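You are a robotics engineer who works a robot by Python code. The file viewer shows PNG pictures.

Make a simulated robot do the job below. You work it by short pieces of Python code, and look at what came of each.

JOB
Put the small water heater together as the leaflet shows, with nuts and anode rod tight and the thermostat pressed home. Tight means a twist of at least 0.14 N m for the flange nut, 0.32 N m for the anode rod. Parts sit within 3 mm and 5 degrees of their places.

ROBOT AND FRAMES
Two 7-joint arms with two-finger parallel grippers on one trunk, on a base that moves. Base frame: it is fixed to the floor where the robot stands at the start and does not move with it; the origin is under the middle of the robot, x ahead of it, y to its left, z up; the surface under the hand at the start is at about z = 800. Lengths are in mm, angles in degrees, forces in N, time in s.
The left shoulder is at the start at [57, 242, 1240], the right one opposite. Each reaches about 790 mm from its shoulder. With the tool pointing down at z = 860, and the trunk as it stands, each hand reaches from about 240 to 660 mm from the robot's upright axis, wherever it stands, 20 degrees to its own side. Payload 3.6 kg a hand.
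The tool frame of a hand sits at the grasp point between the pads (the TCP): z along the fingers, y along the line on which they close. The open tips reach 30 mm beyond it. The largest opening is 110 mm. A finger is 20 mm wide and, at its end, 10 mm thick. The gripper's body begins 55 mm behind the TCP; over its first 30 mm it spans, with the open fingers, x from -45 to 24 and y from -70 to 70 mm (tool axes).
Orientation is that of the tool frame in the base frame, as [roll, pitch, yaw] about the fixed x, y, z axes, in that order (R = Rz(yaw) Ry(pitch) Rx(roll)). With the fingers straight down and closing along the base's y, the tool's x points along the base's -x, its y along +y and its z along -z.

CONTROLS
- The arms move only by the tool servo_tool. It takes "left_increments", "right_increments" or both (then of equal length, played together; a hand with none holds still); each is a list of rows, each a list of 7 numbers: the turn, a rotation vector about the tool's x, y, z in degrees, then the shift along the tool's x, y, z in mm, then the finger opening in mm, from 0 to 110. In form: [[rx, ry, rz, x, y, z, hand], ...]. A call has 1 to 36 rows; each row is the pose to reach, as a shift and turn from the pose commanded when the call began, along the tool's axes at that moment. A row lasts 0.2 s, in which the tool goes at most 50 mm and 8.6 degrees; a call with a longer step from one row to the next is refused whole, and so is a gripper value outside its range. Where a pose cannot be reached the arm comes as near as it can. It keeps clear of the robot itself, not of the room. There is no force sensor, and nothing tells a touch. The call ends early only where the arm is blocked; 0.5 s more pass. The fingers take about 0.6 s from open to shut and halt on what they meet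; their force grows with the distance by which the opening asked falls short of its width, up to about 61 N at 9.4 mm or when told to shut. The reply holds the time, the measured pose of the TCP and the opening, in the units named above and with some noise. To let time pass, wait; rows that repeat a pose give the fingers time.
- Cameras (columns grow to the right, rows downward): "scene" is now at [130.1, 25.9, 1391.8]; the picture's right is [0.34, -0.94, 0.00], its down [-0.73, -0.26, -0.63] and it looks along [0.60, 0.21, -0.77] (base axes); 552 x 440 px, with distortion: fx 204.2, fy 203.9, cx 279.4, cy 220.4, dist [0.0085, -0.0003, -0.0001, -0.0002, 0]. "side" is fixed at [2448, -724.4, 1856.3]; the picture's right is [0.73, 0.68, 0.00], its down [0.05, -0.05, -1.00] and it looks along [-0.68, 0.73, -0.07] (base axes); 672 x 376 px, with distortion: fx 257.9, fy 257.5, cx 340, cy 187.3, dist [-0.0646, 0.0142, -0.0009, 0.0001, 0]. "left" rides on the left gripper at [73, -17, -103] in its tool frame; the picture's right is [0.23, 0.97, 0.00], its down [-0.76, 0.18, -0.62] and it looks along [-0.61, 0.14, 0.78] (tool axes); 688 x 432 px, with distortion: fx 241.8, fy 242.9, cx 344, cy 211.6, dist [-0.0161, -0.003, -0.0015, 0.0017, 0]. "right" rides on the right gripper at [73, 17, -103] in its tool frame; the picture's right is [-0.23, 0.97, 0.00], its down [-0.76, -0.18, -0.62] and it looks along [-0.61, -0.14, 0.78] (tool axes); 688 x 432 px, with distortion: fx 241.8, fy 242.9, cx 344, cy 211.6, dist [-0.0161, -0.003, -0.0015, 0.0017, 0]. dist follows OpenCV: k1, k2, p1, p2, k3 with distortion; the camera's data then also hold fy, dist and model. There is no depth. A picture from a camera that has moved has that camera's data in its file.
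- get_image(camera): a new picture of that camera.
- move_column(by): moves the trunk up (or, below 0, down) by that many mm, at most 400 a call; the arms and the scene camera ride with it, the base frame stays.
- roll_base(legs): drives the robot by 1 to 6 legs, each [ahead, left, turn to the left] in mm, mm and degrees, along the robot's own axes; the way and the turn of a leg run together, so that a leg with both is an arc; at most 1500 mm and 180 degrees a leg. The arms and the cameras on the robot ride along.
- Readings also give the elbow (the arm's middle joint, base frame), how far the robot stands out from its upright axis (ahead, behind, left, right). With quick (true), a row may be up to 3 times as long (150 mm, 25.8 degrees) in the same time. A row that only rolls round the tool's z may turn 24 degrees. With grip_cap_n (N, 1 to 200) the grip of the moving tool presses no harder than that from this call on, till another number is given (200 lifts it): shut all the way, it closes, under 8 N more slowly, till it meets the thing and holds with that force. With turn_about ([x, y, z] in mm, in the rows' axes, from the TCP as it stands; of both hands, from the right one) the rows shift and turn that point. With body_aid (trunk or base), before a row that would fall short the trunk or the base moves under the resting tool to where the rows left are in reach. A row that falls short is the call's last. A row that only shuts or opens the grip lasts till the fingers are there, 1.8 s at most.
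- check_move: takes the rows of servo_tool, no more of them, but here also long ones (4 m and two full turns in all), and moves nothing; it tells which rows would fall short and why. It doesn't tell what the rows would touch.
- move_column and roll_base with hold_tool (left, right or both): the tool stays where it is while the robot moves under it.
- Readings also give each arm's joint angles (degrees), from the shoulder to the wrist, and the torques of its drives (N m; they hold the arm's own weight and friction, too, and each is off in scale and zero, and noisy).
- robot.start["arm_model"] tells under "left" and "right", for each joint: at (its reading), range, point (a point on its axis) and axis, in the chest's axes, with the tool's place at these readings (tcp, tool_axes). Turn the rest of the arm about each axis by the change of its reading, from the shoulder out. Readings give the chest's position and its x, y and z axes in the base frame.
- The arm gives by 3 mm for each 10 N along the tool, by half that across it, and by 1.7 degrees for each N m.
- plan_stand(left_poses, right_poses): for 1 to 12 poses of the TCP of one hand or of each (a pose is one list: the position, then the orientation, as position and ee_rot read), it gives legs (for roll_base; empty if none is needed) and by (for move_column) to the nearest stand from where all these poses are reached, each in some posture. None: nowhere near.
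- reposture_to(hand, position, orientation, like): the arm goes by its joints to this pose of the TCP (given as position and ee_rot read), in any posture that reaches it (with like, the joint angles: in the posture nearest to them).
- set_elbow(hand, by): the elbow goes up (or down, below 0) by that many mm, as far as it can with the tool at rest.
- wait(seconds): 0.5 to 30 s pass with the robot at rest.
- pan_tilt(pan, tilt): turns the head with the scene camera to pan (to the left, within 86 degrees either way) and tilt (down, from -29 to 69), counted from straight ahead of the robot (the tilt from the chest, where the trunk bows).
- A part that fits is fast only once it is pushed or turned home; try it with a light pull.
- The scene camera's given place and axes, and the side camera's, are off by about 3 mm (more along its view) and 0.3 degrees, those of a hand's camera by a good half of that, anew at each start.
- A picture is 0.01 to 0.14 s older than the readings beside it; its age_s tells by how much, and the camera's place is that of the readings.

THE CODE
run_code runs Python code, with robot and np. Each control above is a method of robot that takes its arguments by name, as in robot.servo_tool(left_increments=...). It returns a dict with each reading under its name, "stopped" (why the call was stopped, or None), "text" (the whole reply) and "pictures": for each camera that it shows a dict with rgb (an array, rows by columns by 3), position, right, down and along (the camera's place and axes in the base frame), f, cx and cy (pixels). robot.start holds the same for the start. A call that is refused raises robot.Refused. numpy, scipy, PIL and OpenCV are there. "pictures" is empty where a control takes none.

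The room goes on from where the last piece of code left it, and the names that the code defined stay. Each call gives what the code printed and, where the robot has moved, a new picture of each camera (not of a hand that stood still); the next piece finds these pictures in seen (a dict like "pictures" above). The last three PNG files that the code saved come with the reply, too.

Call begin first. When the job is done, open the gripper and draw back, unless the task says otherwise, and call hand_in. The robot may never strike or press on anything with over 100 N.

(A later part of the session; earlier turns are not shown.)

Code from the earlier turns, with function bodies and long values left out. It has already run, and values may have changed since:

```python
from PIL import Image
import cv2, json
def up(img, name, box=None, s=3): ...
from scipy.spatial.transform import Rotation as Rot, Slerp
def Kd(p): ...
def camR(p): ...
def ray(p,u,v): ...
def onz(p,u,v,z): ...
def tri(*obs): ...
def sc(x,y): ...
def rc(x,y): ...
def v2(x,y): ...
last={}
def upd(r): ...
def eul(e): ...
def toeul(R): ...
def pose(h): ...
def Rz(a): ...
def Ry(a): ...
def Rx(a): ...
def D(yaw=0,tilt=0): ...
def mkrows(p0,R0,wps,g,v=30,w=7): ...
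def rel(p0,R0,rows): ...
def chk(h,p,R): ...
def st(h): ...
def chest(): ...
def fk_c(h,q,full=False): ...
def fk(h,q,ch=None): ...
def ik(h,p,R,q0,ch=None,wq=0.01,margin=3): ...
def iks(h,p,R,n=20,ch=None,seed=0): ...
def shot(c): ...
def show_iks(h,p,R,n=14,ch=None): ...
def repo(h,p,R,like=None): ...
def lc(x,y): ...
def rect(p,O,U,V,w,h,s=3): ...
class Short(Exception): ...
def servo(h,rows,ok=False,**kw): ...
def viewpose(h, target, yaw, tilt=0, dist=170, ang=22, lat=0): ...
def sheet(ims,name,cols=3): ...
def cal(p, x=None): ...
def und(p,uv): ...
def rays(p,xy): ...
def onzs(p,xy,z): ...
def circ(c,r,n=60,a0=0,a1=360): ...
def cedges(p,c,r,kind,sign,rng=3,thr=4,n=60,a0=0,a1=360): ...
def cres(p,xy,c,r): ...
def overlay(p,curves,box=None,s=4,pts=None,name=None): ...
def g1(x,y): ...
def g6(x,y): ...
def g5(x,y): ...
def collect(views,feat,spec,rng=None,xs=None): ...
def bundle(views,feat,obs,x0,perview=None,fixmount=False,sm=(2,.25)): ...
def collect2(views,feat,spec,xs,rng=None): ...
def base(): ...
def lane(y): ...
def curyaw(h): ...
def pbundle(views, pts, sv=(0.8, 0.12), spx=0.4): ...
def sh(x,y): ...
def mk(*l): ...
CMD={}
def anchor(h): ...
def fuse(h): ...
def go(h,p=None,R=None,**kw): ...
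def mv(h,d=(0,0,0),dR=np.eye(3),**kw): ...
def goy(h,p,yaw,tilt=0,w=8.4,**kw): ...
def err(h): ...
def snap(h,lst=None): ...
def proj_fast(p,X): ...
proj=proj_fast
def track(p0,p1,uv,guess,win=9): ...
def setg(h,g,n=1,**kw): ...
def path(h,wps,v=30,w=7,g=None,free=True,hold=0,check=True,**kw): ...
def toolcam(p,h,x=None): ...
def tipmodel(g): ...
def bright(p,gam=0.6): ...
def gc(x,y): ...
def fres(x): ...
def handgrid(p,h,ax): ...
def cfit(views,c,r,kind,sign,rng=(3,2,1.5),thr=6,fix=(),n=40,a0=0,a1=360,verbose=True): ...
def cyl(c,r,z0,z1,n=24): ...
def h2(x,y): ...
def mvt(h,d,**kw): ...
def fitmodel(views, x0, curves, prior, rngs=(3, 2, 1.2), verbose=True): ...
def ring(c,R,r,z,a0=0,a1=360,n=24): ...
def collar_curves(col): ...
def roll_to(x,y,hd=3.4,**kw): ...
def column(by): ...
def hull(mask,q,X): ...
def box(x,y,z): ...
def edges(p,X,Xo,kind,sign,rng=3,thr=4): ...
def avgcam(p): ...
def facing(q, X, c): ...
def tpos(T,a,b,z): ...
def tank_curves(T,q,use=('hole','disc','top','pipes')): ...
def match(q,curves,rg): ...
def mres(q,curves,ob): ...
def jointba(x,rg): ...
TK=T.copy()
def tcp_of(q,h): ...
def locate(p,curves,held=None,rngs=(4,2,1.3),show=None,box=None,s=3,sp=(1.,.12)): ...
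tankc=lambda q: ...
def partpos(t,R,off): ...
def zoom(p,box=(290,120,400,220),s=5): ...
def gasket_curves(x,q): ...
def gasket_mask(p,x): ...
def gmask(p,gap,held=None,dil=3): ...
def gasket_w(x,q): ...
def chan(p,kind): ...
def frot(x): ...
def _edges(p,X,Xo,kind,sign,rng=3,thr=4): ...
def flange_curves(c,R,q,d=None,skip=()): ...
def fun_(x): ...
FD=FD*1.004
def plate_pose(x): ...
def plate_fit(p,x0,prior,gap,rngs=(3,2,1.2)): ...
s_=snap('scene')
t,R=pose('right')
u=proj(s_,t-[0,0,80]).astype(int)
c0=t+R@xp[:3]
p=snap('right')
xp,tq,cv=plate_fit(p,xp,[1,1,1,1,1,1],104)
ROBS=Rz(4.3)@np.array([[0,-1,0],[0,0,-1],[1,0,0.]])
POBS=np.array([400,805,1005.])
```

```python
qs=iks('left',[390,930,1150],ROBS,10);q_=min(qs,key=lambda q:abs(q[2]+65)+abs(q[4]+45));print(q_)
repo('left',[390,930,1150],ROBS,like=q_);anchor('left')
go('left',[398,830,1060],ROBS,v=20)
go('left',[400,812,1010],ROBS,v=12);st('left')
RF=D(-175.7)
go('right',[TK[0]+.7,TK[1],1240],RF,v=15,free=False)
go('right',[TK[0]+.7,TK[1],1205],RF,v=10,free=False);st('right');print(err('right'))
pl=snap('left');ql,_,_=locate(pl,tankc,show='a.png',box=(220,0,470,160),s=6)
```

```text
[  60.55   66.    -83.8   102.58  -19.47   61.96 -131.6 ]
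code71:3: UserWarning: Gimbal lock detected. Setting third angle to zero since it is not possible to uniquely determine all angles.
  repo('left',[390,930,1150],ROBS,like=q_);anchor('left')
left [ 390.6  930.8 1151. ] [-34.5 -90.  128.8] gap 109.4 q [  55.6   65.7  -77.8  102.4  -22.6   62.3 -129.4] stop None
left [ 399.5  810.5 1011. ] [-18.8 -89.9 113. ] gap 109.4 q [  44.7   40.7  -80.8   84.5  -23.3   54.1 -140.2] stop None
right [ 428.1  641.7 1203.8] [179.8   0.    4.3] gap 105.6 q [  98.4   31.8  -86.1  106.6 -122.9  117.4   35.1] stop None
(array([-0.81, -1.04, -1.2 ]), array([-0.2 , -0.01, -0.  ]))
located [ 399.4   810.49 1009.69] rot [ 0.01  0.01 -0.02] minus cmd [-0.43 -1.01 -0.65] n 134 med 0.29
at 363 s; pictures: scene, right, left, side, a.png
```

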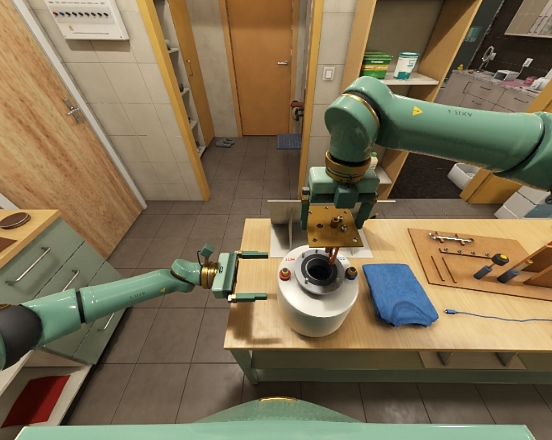

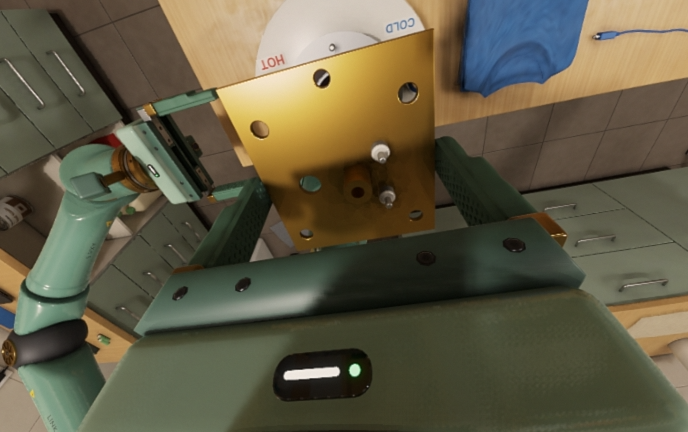

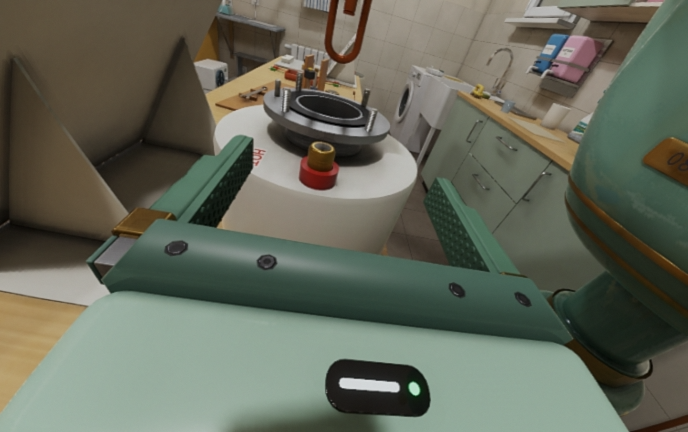

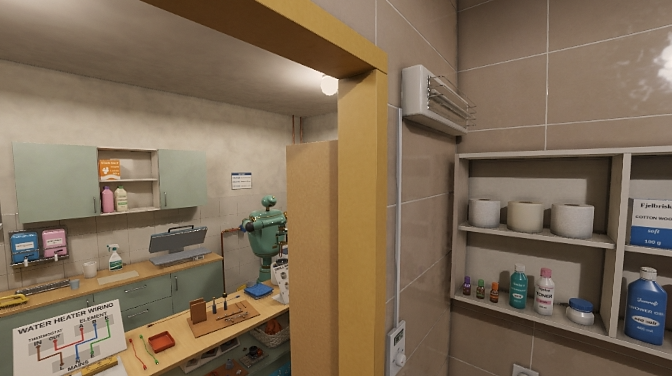

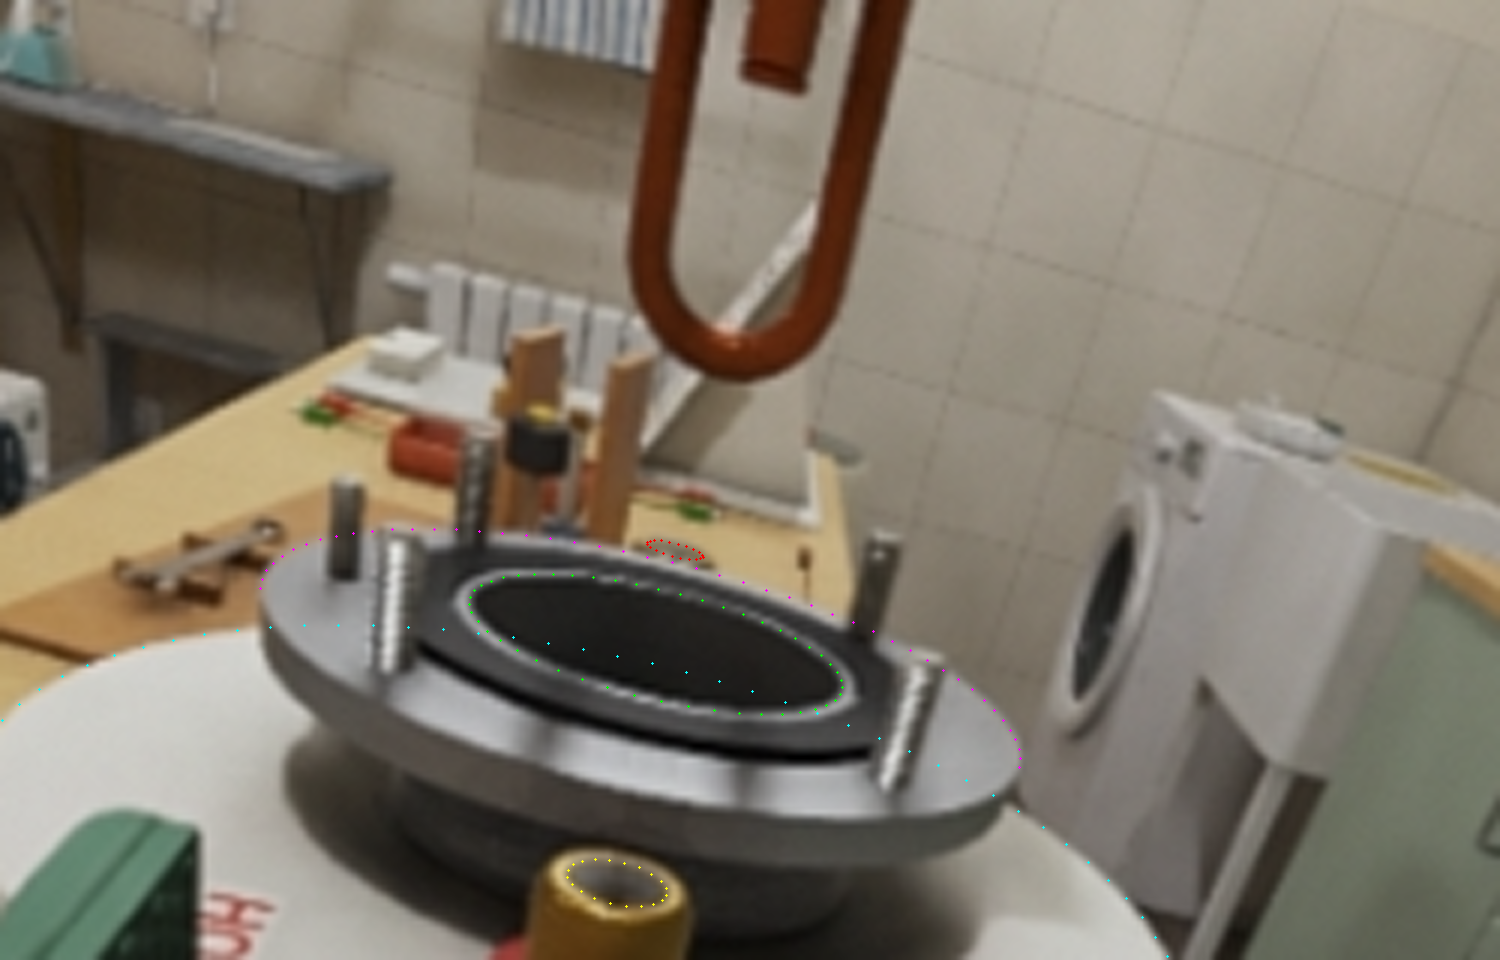

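```python
def ontankplane(q,uv,b):
    r=ray(q,*uv);Rt=Rz(TK[2]);o=Rt.T@(q['position']-[TK[0],TK[1],0]);d=Rt.T@r
    return o+d*(b-o[1])/d[1]
def c6(x,y): return (220+(x+.5)/6-.5,(y+.5)/6-.5)
for n,uv,b in [('U bottom',c6(738,381),-21.5),('U left',c6(628,250),-21.5),('U right',c6(847,275),-21.5),('pocket',c6(773,88),-6)]: print(n,ontankplane(ql,uv,b))
def plate_mask(p,x):
    q=toolcam(p,'right');m=np.zeros(p['rgb'].shape[:2],'u1');c,R=plate_pose(x)
    hull(m,q,c+box((FD[6]-2,FD[7]+2),(-55,55),(0,-4))@R.T);return m
mv('right',(0.7,1.0,-25),v=6,free=False)
pl=snap('left');ims=[zoom(pl,(240,0,440,160),4)]
mv('right',(0,0,-25),v=5,free=False);st('right');print(err('right'),last['right_joint torques'])
pl=snap('left');ims.append(zoom(pl,(240,0,440,160),4));sheet(ims,'a.png',2)
```

```text
U bottom [  -5.17  -21.5  1046.69]
U left [  16.89  -21.5  1060.95]
U right [ -19.51  -21.5  1065.76]
pocket [  -1.41   -6.   1086.6 ]
right [ 430.9  642.4 1154.4] [179.8   0.    4.3] gap 105.6 q [  92.7   32.   -88.1  107.3 -126.3  112.4   37.9] stop None
(array([ 1.29, -1.34, -0.6 ]), array([-0.2 , -0.01, -0.  ])) [16.34, 0.26, 9.35, 0.49, -0.01, -0.06, -0.06]
at 367 s; pictures: scene, right, side, a.png
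```

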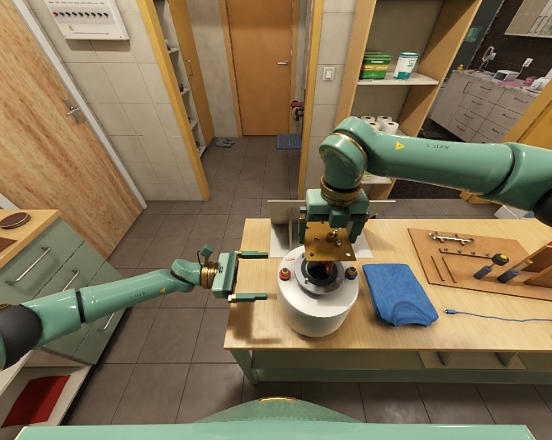

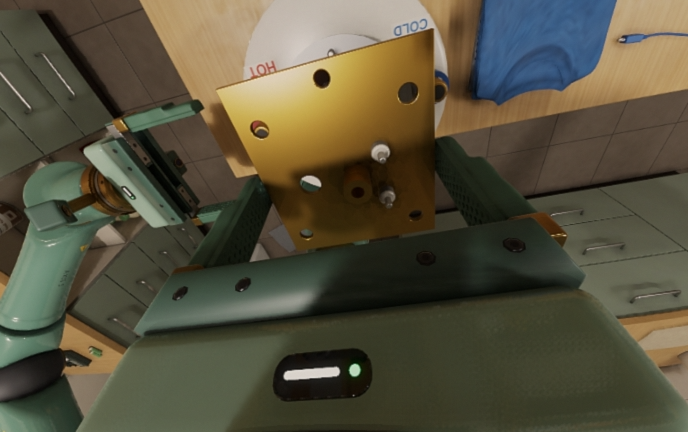

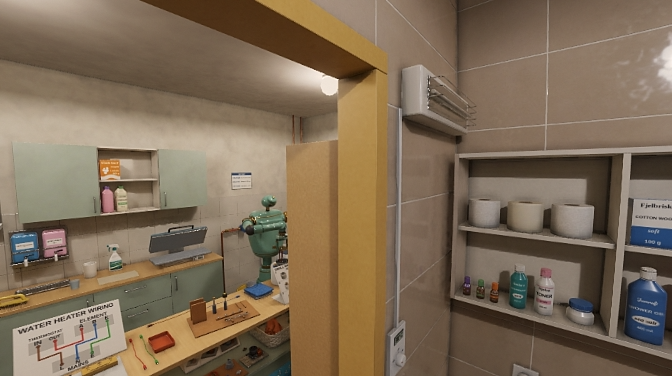

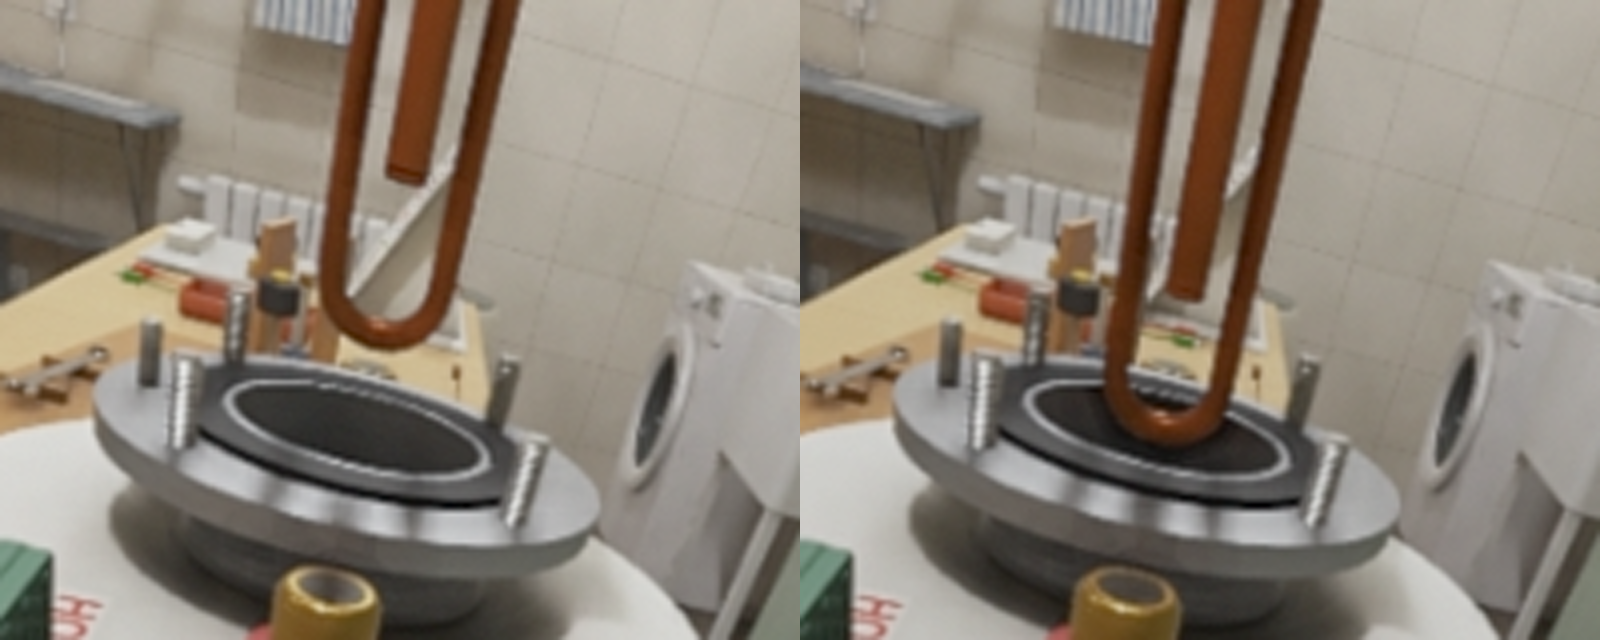

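```python
for dz in(-15,-25,-30,-22):
    mv('right',(0,0,dz),v=6,free=False);e=err('right');print(pose('right')[0],e,last['right_joint torques'])
    assert e[0][2]<1.8
p=snap('right');xp,tq,cv=plate_fit(p,xp,[1,1,1,1,1,1],104)
EXTRA=lambda p:plate_mask(p,xp)
q,t,R=locate(p,tankc,None,show='a.png',s=4,box=(170,0,520,260))
def plate_world(t,R,x):
    c,Rp=plate_pose(x);return t+R@c,R@Rp
c,Rp=plate_world(t,R,xp);print(c-[TK[0],TK[1],0],np.degrees(Rot.from_matrix(Rp@Rz(-TK[2])).as_rotvec()))
pl=snap('left');Image.fromarray(zoom(pl,(240,0,440,160),6)).save('b.png')
```

```text
[ 430.   643.4 1140.4] (array([ 0.39, -0.34,  0.4 ]), array([-0.2 , -0.01, -0.  ])) [16.98, -0.61, 9.55, 0.35, 0.0, -0.04, -0.05]
[ 430.8  641.9 1114.5] (array([ 1.19, -1.84, -0.5 ]), array([-0.2 , -0.01, -0.  ])) [16.4, -0.21, 9.32, 0.66, 0.07, -0.02, -0.11]
[ 431.2  643.4 1083.6] (array([ 1.59, -0.34, -1.4 ]), array([-0.2 , -0.01, -0.  ])) [16.25, -0.03, 9.41, 1.56, -0.01, -0.06, -0.04]
[ 429.8  641.6 1062.8] (array([ 0.19, -2.14, -0.2 ]), array([-0.2 , -0.01, -0.  ])) [16.84, 0.3, 9.42, 1.64, 0.03, -0.07, -0.11]
fit [-0.84 -0.02 25.31 -0.01 -0.12 -0.02] n 86 med 0.20
located [ 429.1   641.75 1061.81] rot [-0.12 -0.04 -0.07] minus cmd [-0.51 -1.99 -1.19] n 65 med 0.24
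[   0.07   -1.09 1036.51] [-0.14  0.08 -0.03]
at 373 s; pictures: scene, right, left, side, a.png, b.png
```

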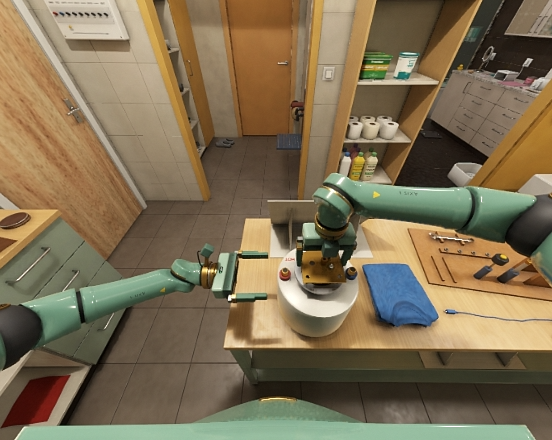

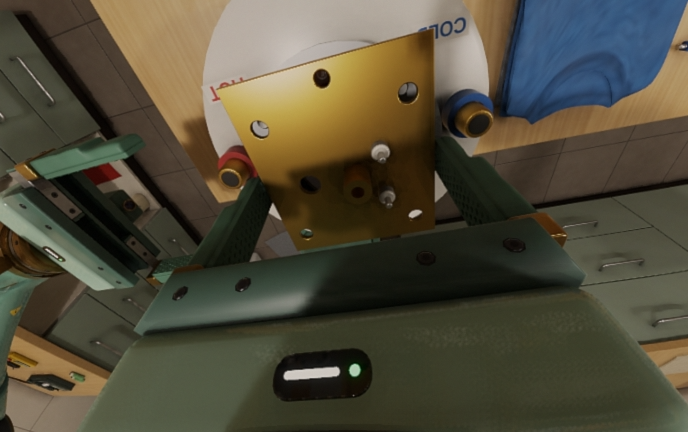

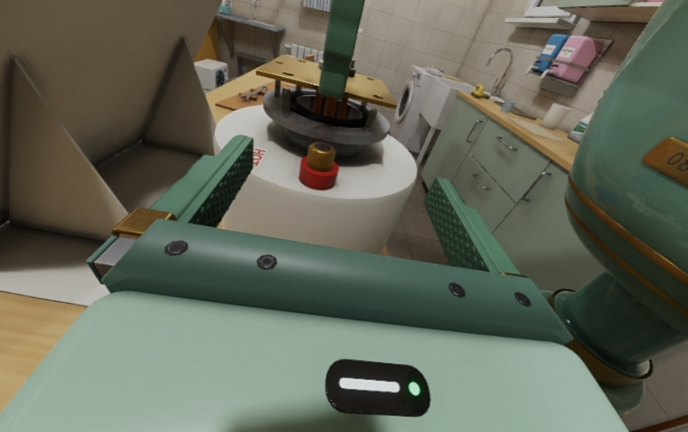

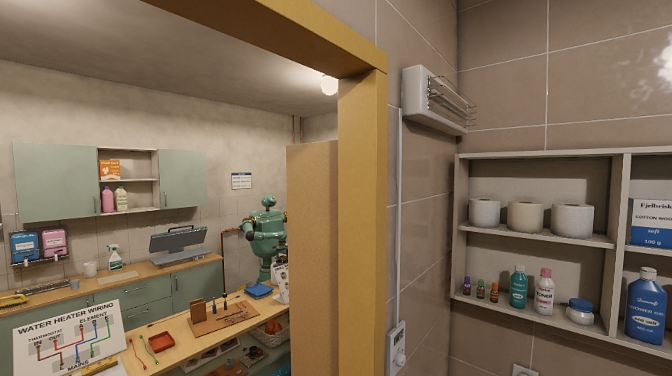

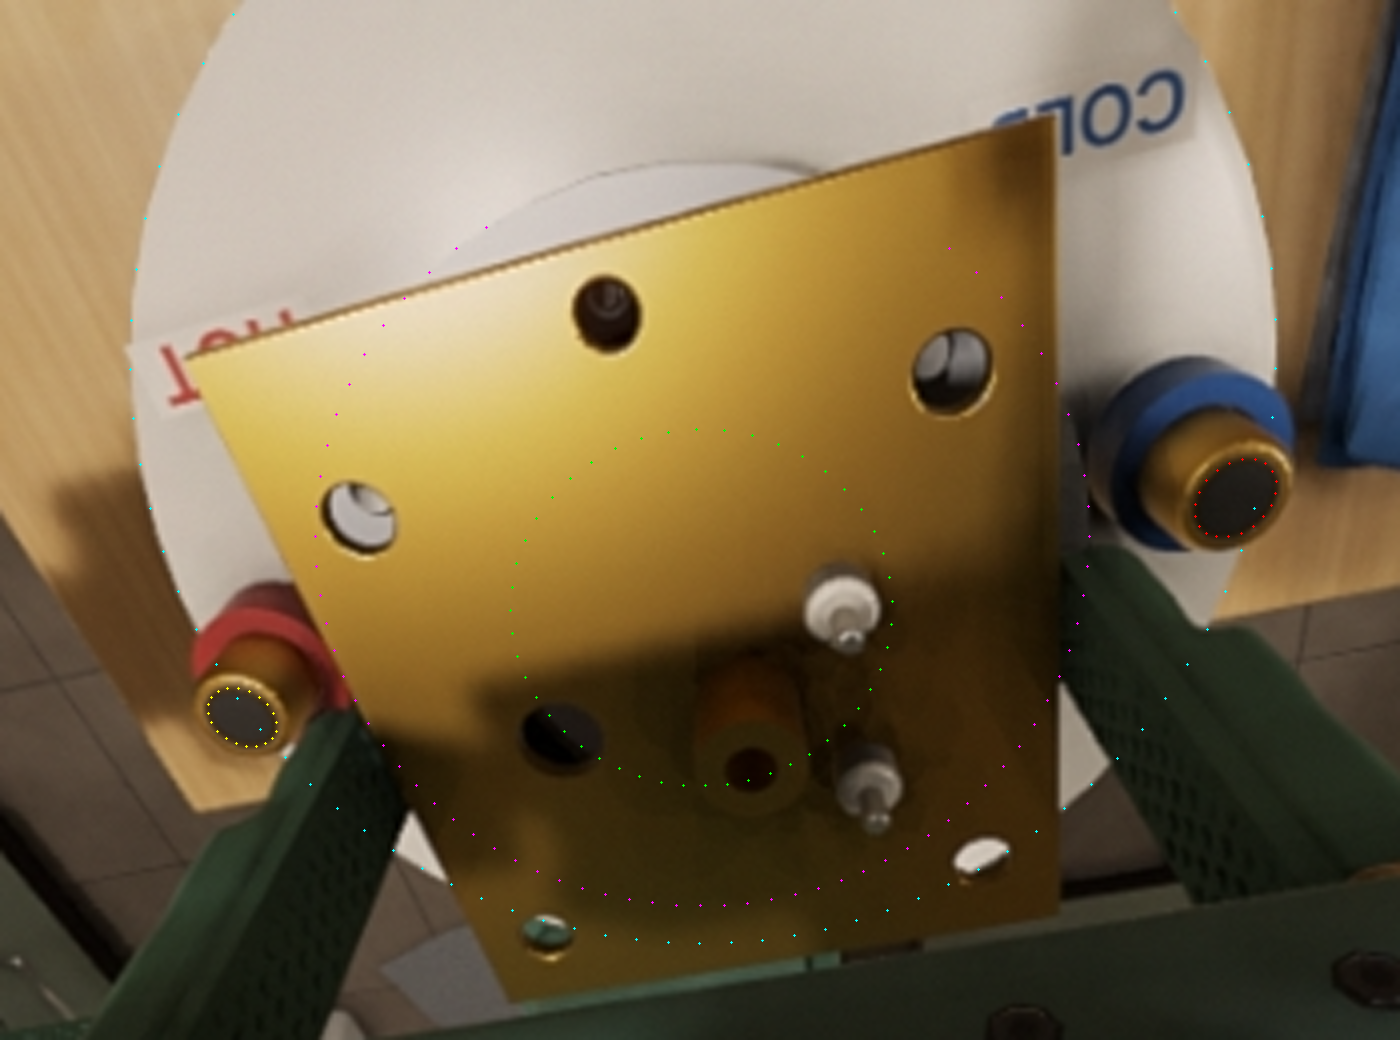

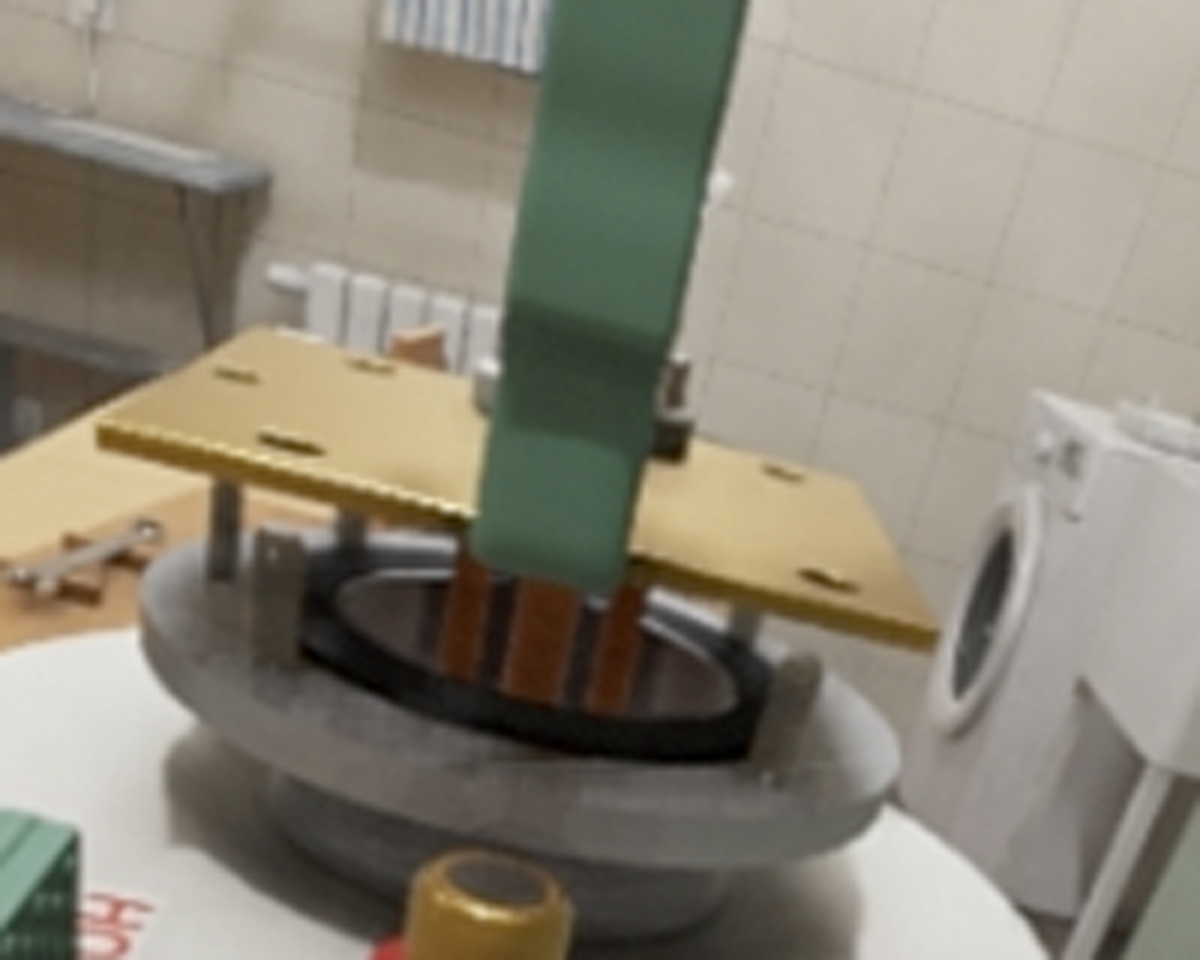

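```python
ims=[];z0=t[2]-CMD['right'][0][2]
for zt,gain in((1030,.8),(1029,.7),(1025,.6),(1021,0),(1016,0),(1013,0)):
    e=np.array([TK[0],TK[1],zt])-c;e[:2]*=gain
    mv('right',e,v=2.5,free=False)
    p=snap('right');q,t,R=locate(p,tankc,None);c,Rp=plate_world(t,R,xp);print('   plate',c-[TK[0],TK[1],0],last['right_joint torques']);ims.append(zoom(p,(210,20,450,255),2.5))
    if t[2]-CMD['right'][0][2]-z0>1.6: print('held up');break
sheet(ims,'a.png',3)
pl=snap('left');Image.fromarray(zoom(pl,(240,40,440,160),6)).save('b.png')
```

```text
located [ 429.4   642.75 1056.94] rot [-0.16 -0.05 -0.02] minus cmd [-0.15 -1.87  0.44] n 62 med 0.26
   plate [   0.38   -0.11 1031.63] [16.67, 0.01, 9.3, 1.74, 0.02, 0.02, -0.08]
held up
at 375 s; pictures: scene, right, left, side, a.png, b.png
```

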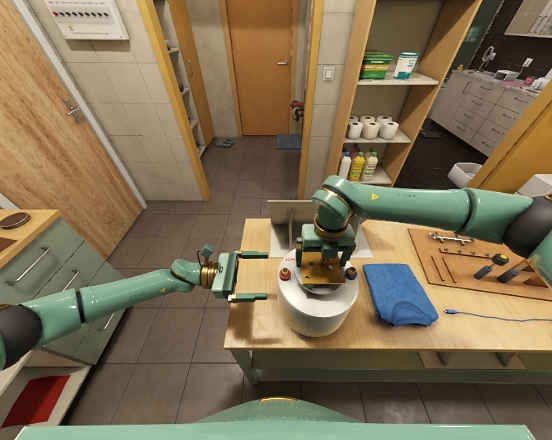

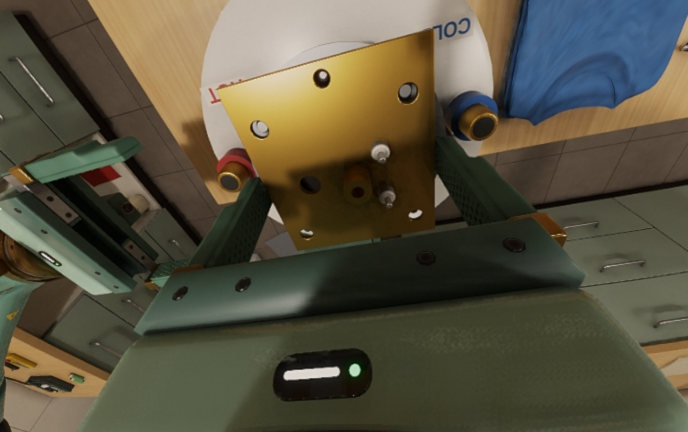

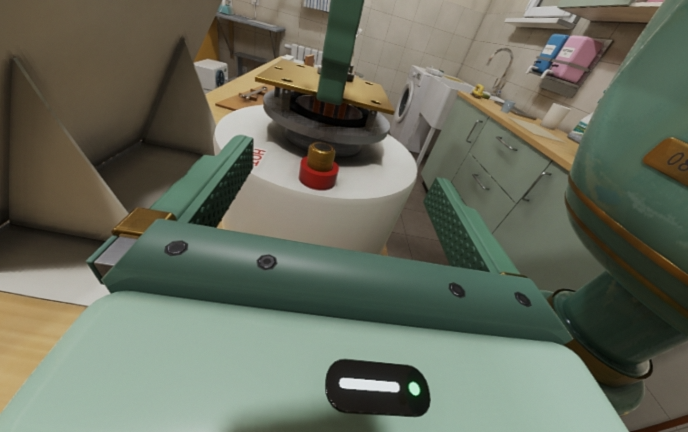

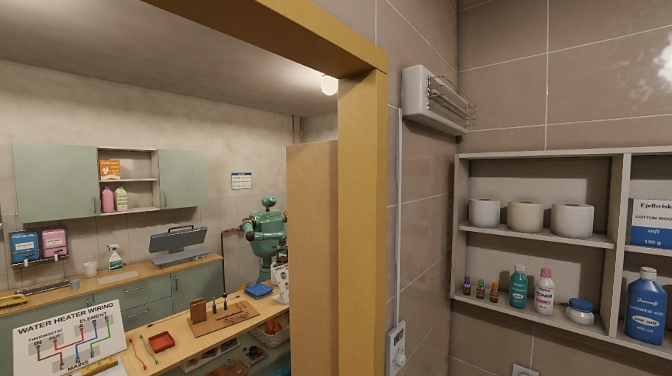

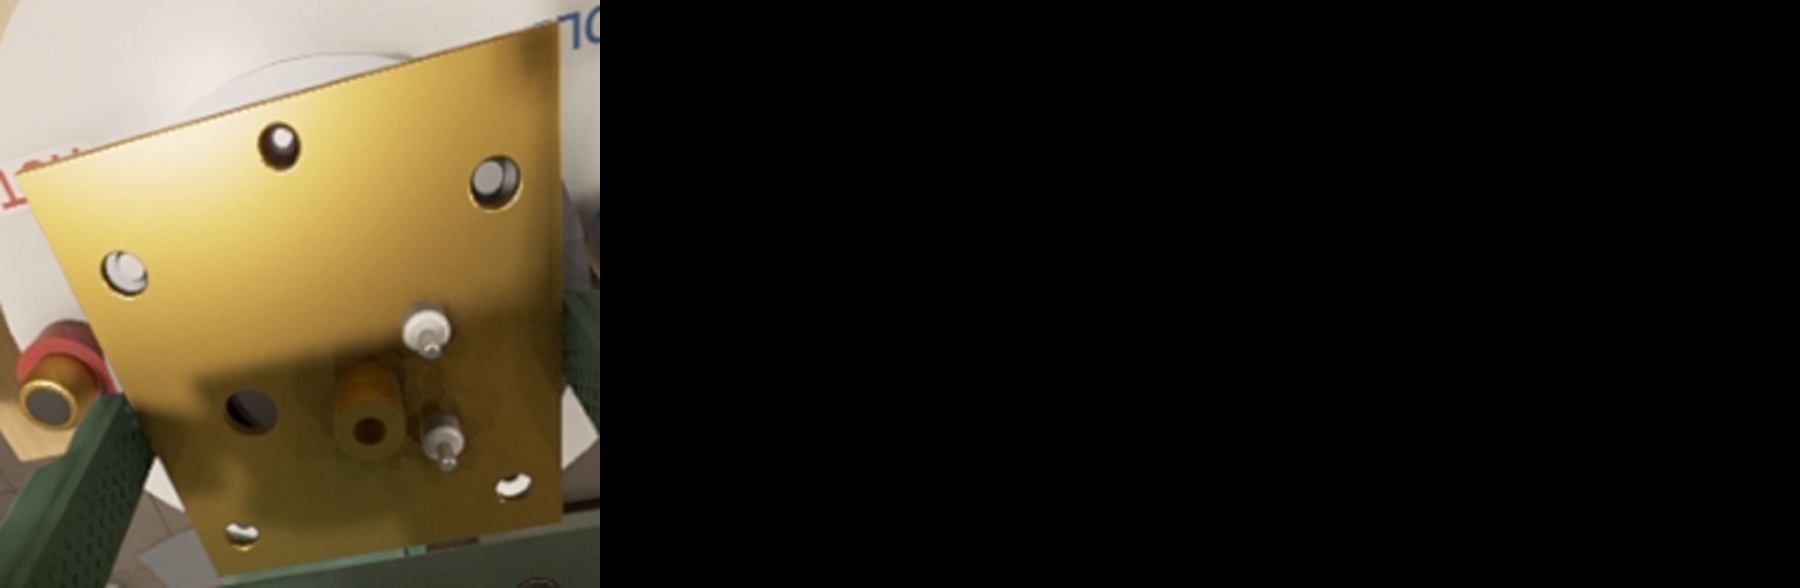

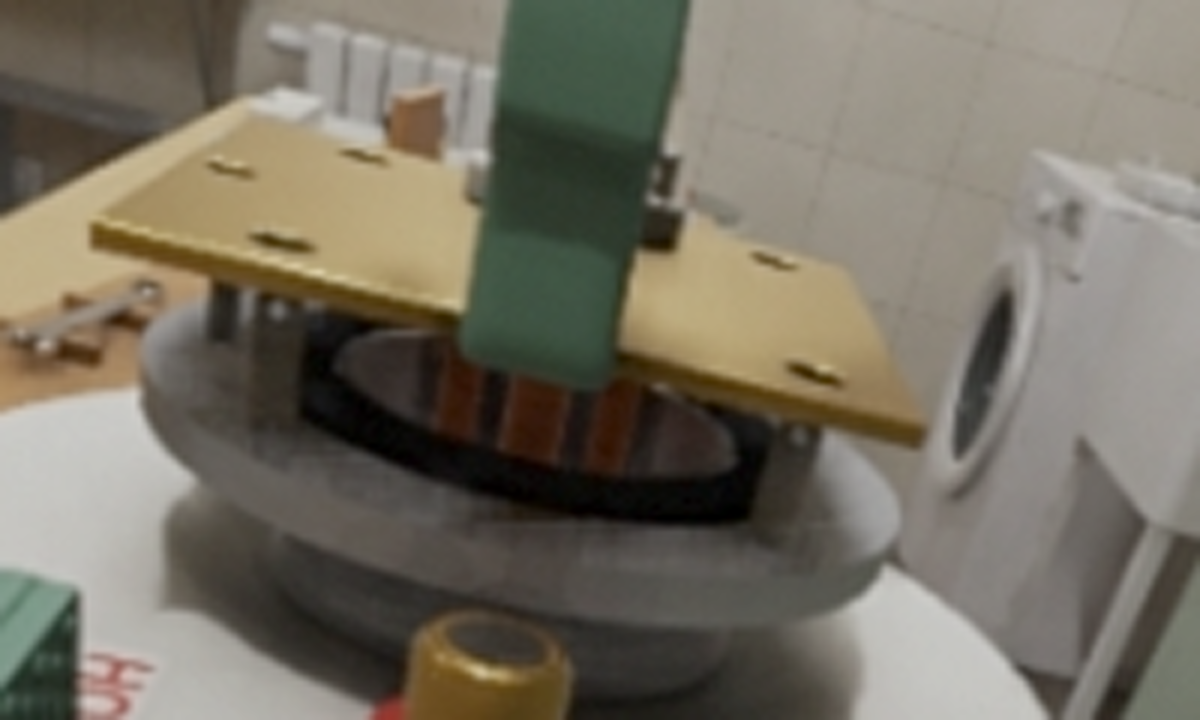

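```python
ims=[];tq0=np.array(last['right_joint torques'])
for dz,gain in((-2.5,.5),(-3,0),(-3,0),(-4,0),(-4,0),(-2.5,0),(-2,0),(-1.5,0),(-1.5,0)):
    e=np.array([TK[0],TK[1],0])-c;e[:2]*=gain;e[2]=dz
    mv('right',e,v=2.5,free=False)
    p=snap('right');q,t,R=locate(p,tankc,None);c,Rp=plate_world(t,R,xp);dt=np.array(last['right_joint torques'])-tq0
    print('   plate',c-[TK[0],TK[1],0],dt);ims.append(zoom(p,(210,20,450,255),2.5))
    if dt[0]+dt[2]<-2.5: print('held up');break
sheet(ims[-6:],'a.png',3)
pl=snap('left');Image.fromarray(zoom(pl,(240,40,440,160),6)).save('b.png')
```

```text
located [ 429.14  643.25 1054.34] rot [-0.21 -0.   -0.02] minus cmd [-0.23 -1.43  0.34] n 61 med 0.22
   plate [   0.09    0.36 1029.03] [-0.01  0.13 -0.02  0.05 -0.01 -0.01  0.03]
located [ 428.36  643.87 1050.6 ] rot [-0.23 -0.04  0.03] minus cmd [-1.   -0.81 -0.4 ] n 63 med 0.29
   plate [  -0.67    0.98 1025.29] [ 0.14 -0.28  0.09  0.18  0.03 -0.07  0.04]
located [ 429.01  643.62 1047.93] rot [-0.16 -0.02  0.06] minus cmd [-0.36 -1.05 -0.06] n 64 med 0.27
   plate [  -0.03    0.76 1022.63] [ 0.12  0.4   0.    0.13 -0.01  0.    0.02]
located [ 429.23  643.54 1043.88] rot [-0.21 -0.03  0.03] minus cmd [-0.14 -1.13 -0.12] n 63 med 0.27
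   plate [   0.19    0.66 1018.57] [ 0.17 -0.24 -0.03  0.15  0.    0.    0.02]
located [ 429.45  643.54 1040.42] rot [-0.19 -0.08 -0.02] minus cmd [ 0.08 -1.13  0.43] n 64 med 0.30
   plate [   0.43    0.67 1015.12] [-0.03  0.07 -0.08  0.15 -0.01 -0.01  0.02]
located [ 429.41  643.48 1038.09] rot [-0.15 -0.01  0.01] minus cmd [ 0.05 -1.19  0.6 ] n 65 med 0.24
   plate [   0.37    0.62 1012.79] [-0.04 -0.18 -0.08  0.27  0.01 -0.01  0.02]
located [ 429.56  643.43 1037.67] rot [ 0.07 -0.03  0.  ] minus cmd [ 0.2  -1.25  2.18] n 66 med 0.26
   plate [   0.53    0.67 1012.37] [-1.71  0.21 -1.23  0.59  0.19  0.14  0.  ]
held up
at 383 s; pictures: scene, right, side, a.png, b.png
```

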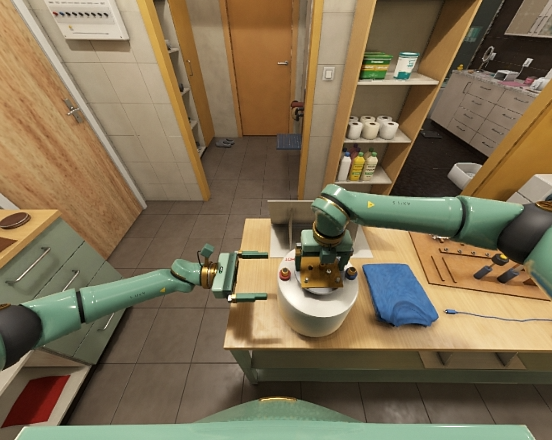

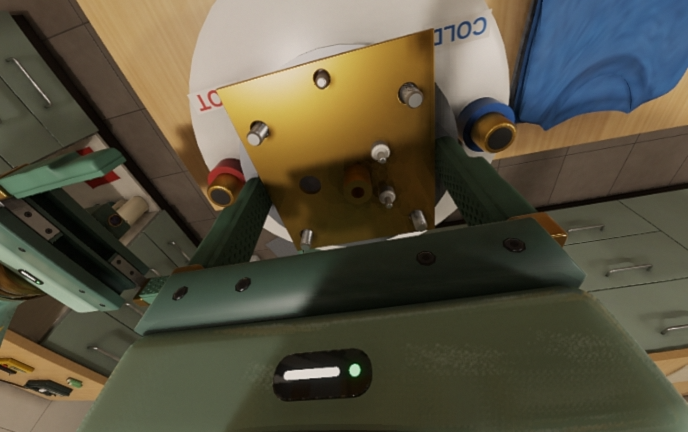

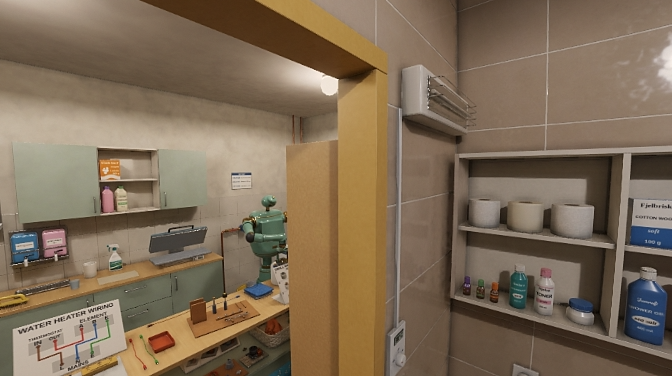

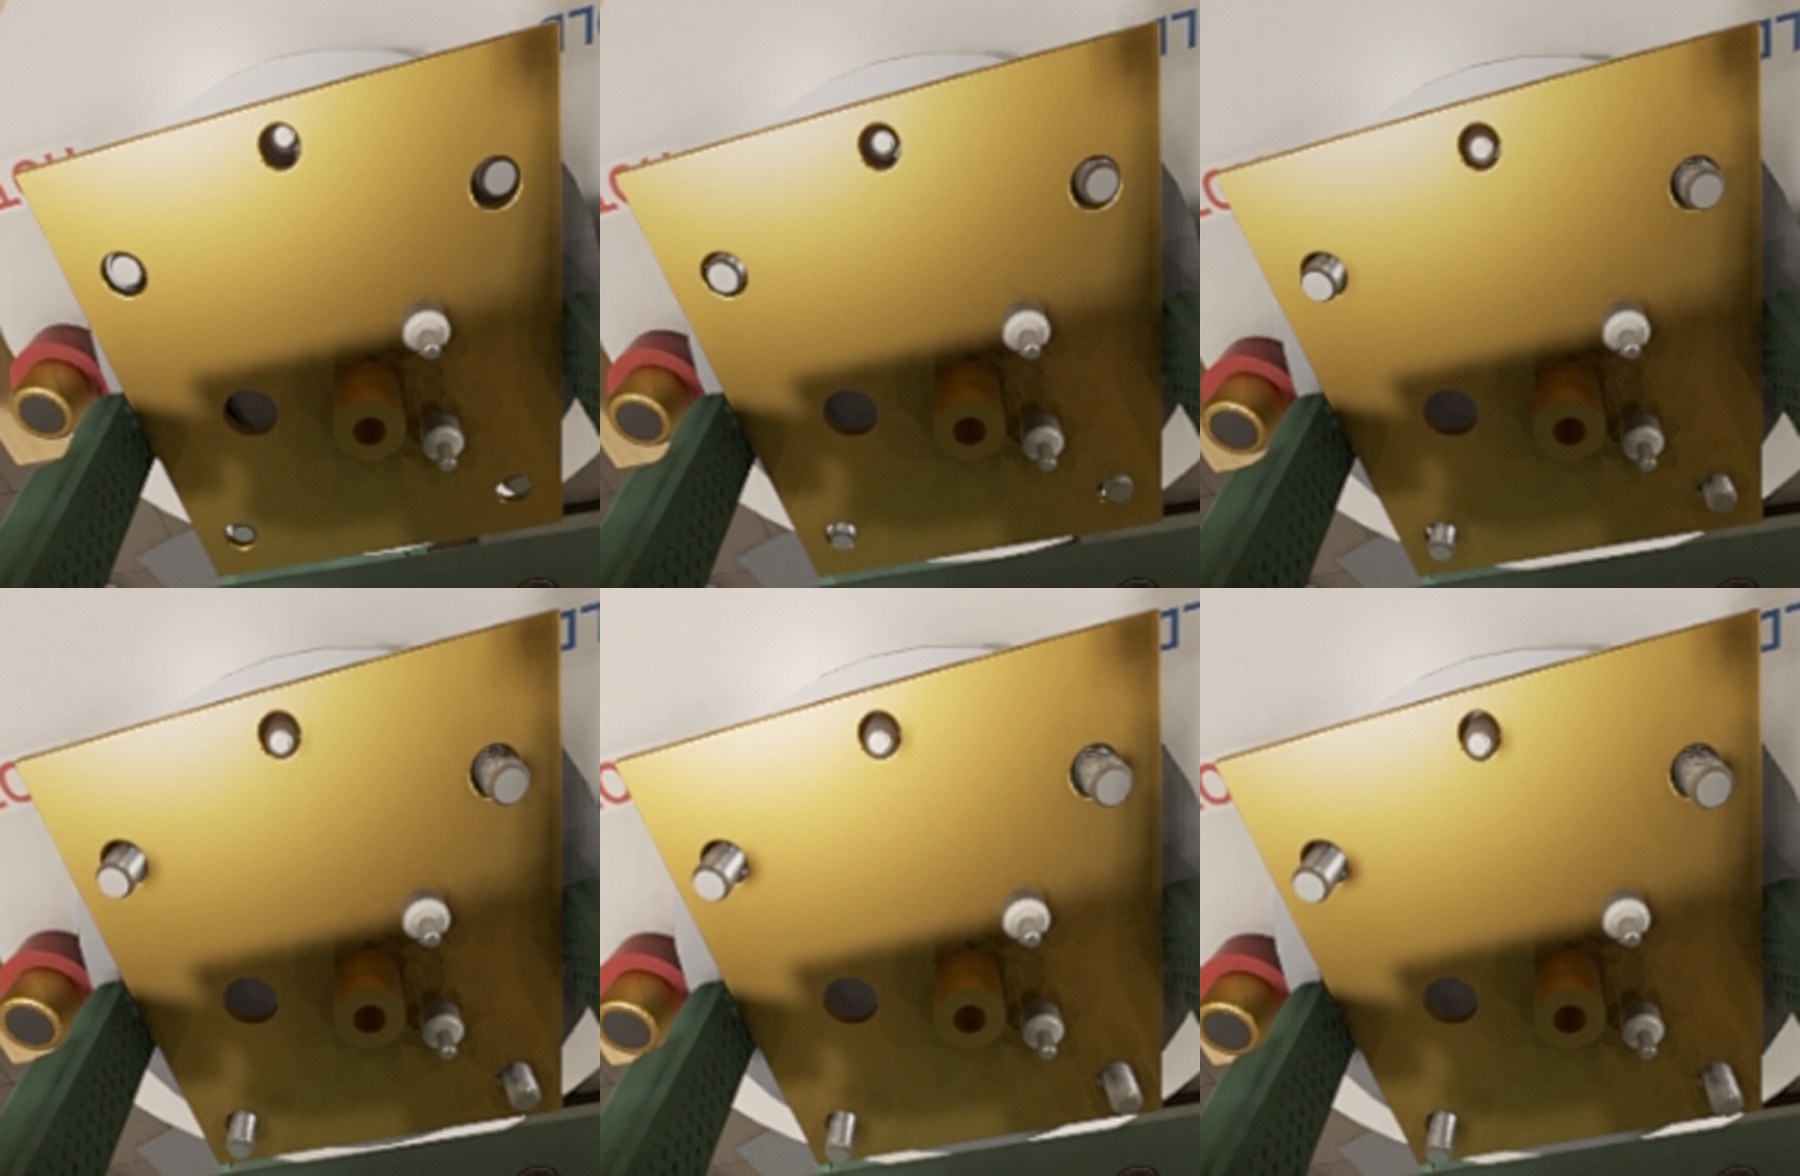

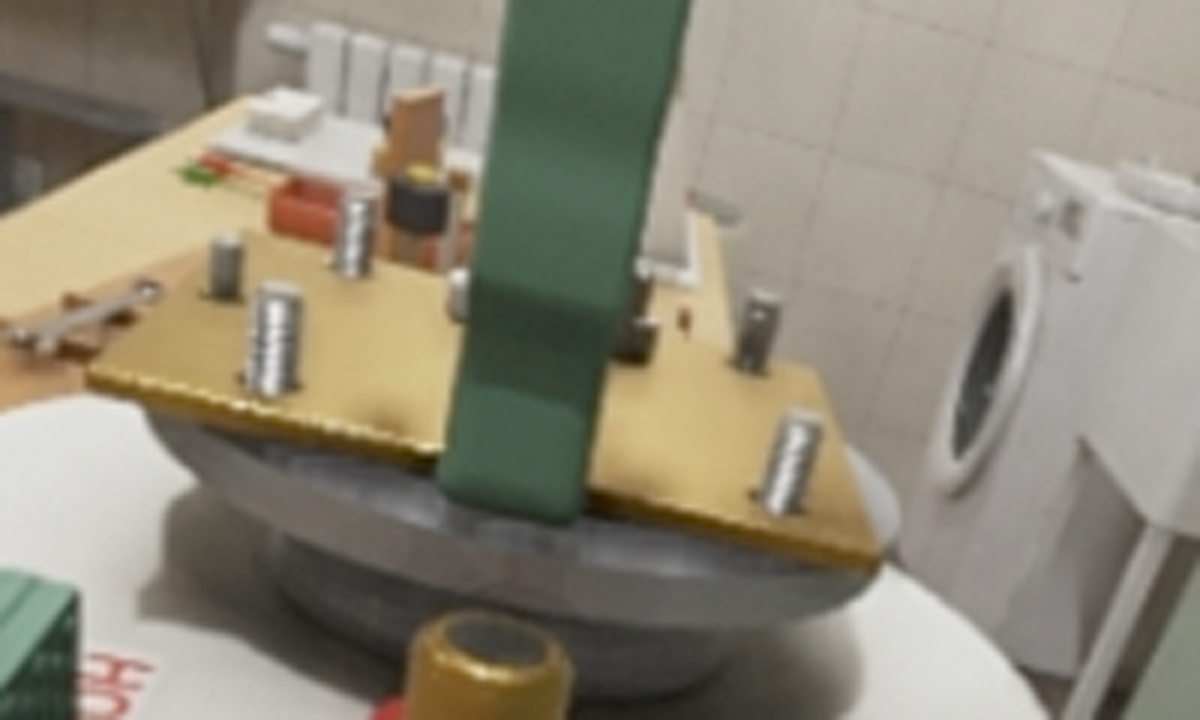

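```python
mv('right',(-.3,-.4,-2.5),v=2,free=False)
p=snap('right');q,t,R=locate(p,tankc,None);print(np.array(last['right_joint torques'])-tq0)
xp2,_,_=plate_fit(p,xp,[1,1,1,1,1,1],104)
mv('right',(0,0,2.5),v=2,free=False)
setg('right',110,3,grip_cap_n=200)
mv('right',(0,0,50),v=6);EXTRA=None
WV=[]
for yaw,tilt,pp in [(-176,0,[432,643,1085]),(-176,-22,[470,643,1090]),(-266,-22,[428,603,1090]),(-266,0,[428,640,1085]),(-86,0,[428,646,1085]),(-20,0,[425,646,1085]),(-20,-22,[390,660,1090])]:
    try: goy('right',pp,yaw,tilt)
    except Short as e: print(yaw,pp,e);continue
    snap('right',WV)
sheet([cv2.resize(bright(p,.8)['rgb'][:240,200:500],None,fx=2,fy=2,interpolation=cv2.INTER_CUBIC) for p in WV],'a.png',3)
```

```text
located [ 429.54  643.39 1037.62] rot [ 0.13 -0.02  0.  ] minus cmd [ 0.47 -0.88  4.63] n 65 med 0.23
[-4.25 -0.37 -3.58  0.25  0.22  0.    0.  ]
fit [-0.83  0.18 25.15  0.24 -0.22  0.03] n 79 med 0.21
-86 [428, 646, 1085] check: right hand would fall short: row 22 (row 22: joint 5, 7 at its end (1 is at the shoulder); short by 1.0 mm and 116.0 degrees; another posture of the arm reaches the last pose; with body_aid the robot looks for a place from which the rows are in reach)
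-20 [425, 646, 1085] check: right hand would fall short: row 22, 23, 24, 25, 26, 27, 28, 29, 30 (row 22: joint 5, 7 at its end (1 is at the shoulder); short by 2.0 mm and 115.0 degrees; another posture of the arm reaches the last pose; with body_aid the robot looks for a place from which the rows are in reach)
-20 [390, 660, 1090] check: right hand would fall short: row 22, 23, 24, 25, 26, 27, 28, 29, 30 (row 22: joint 5, 7 at its end (1 is at the shoulder); short by 1.0 mm and 128.0 degrees; another posture of the arm reaches the last pose; with body_aid the robot looks for a place from which the rows are in reach)
at 396 s; pictures: scene, right, left, side, a.png
```

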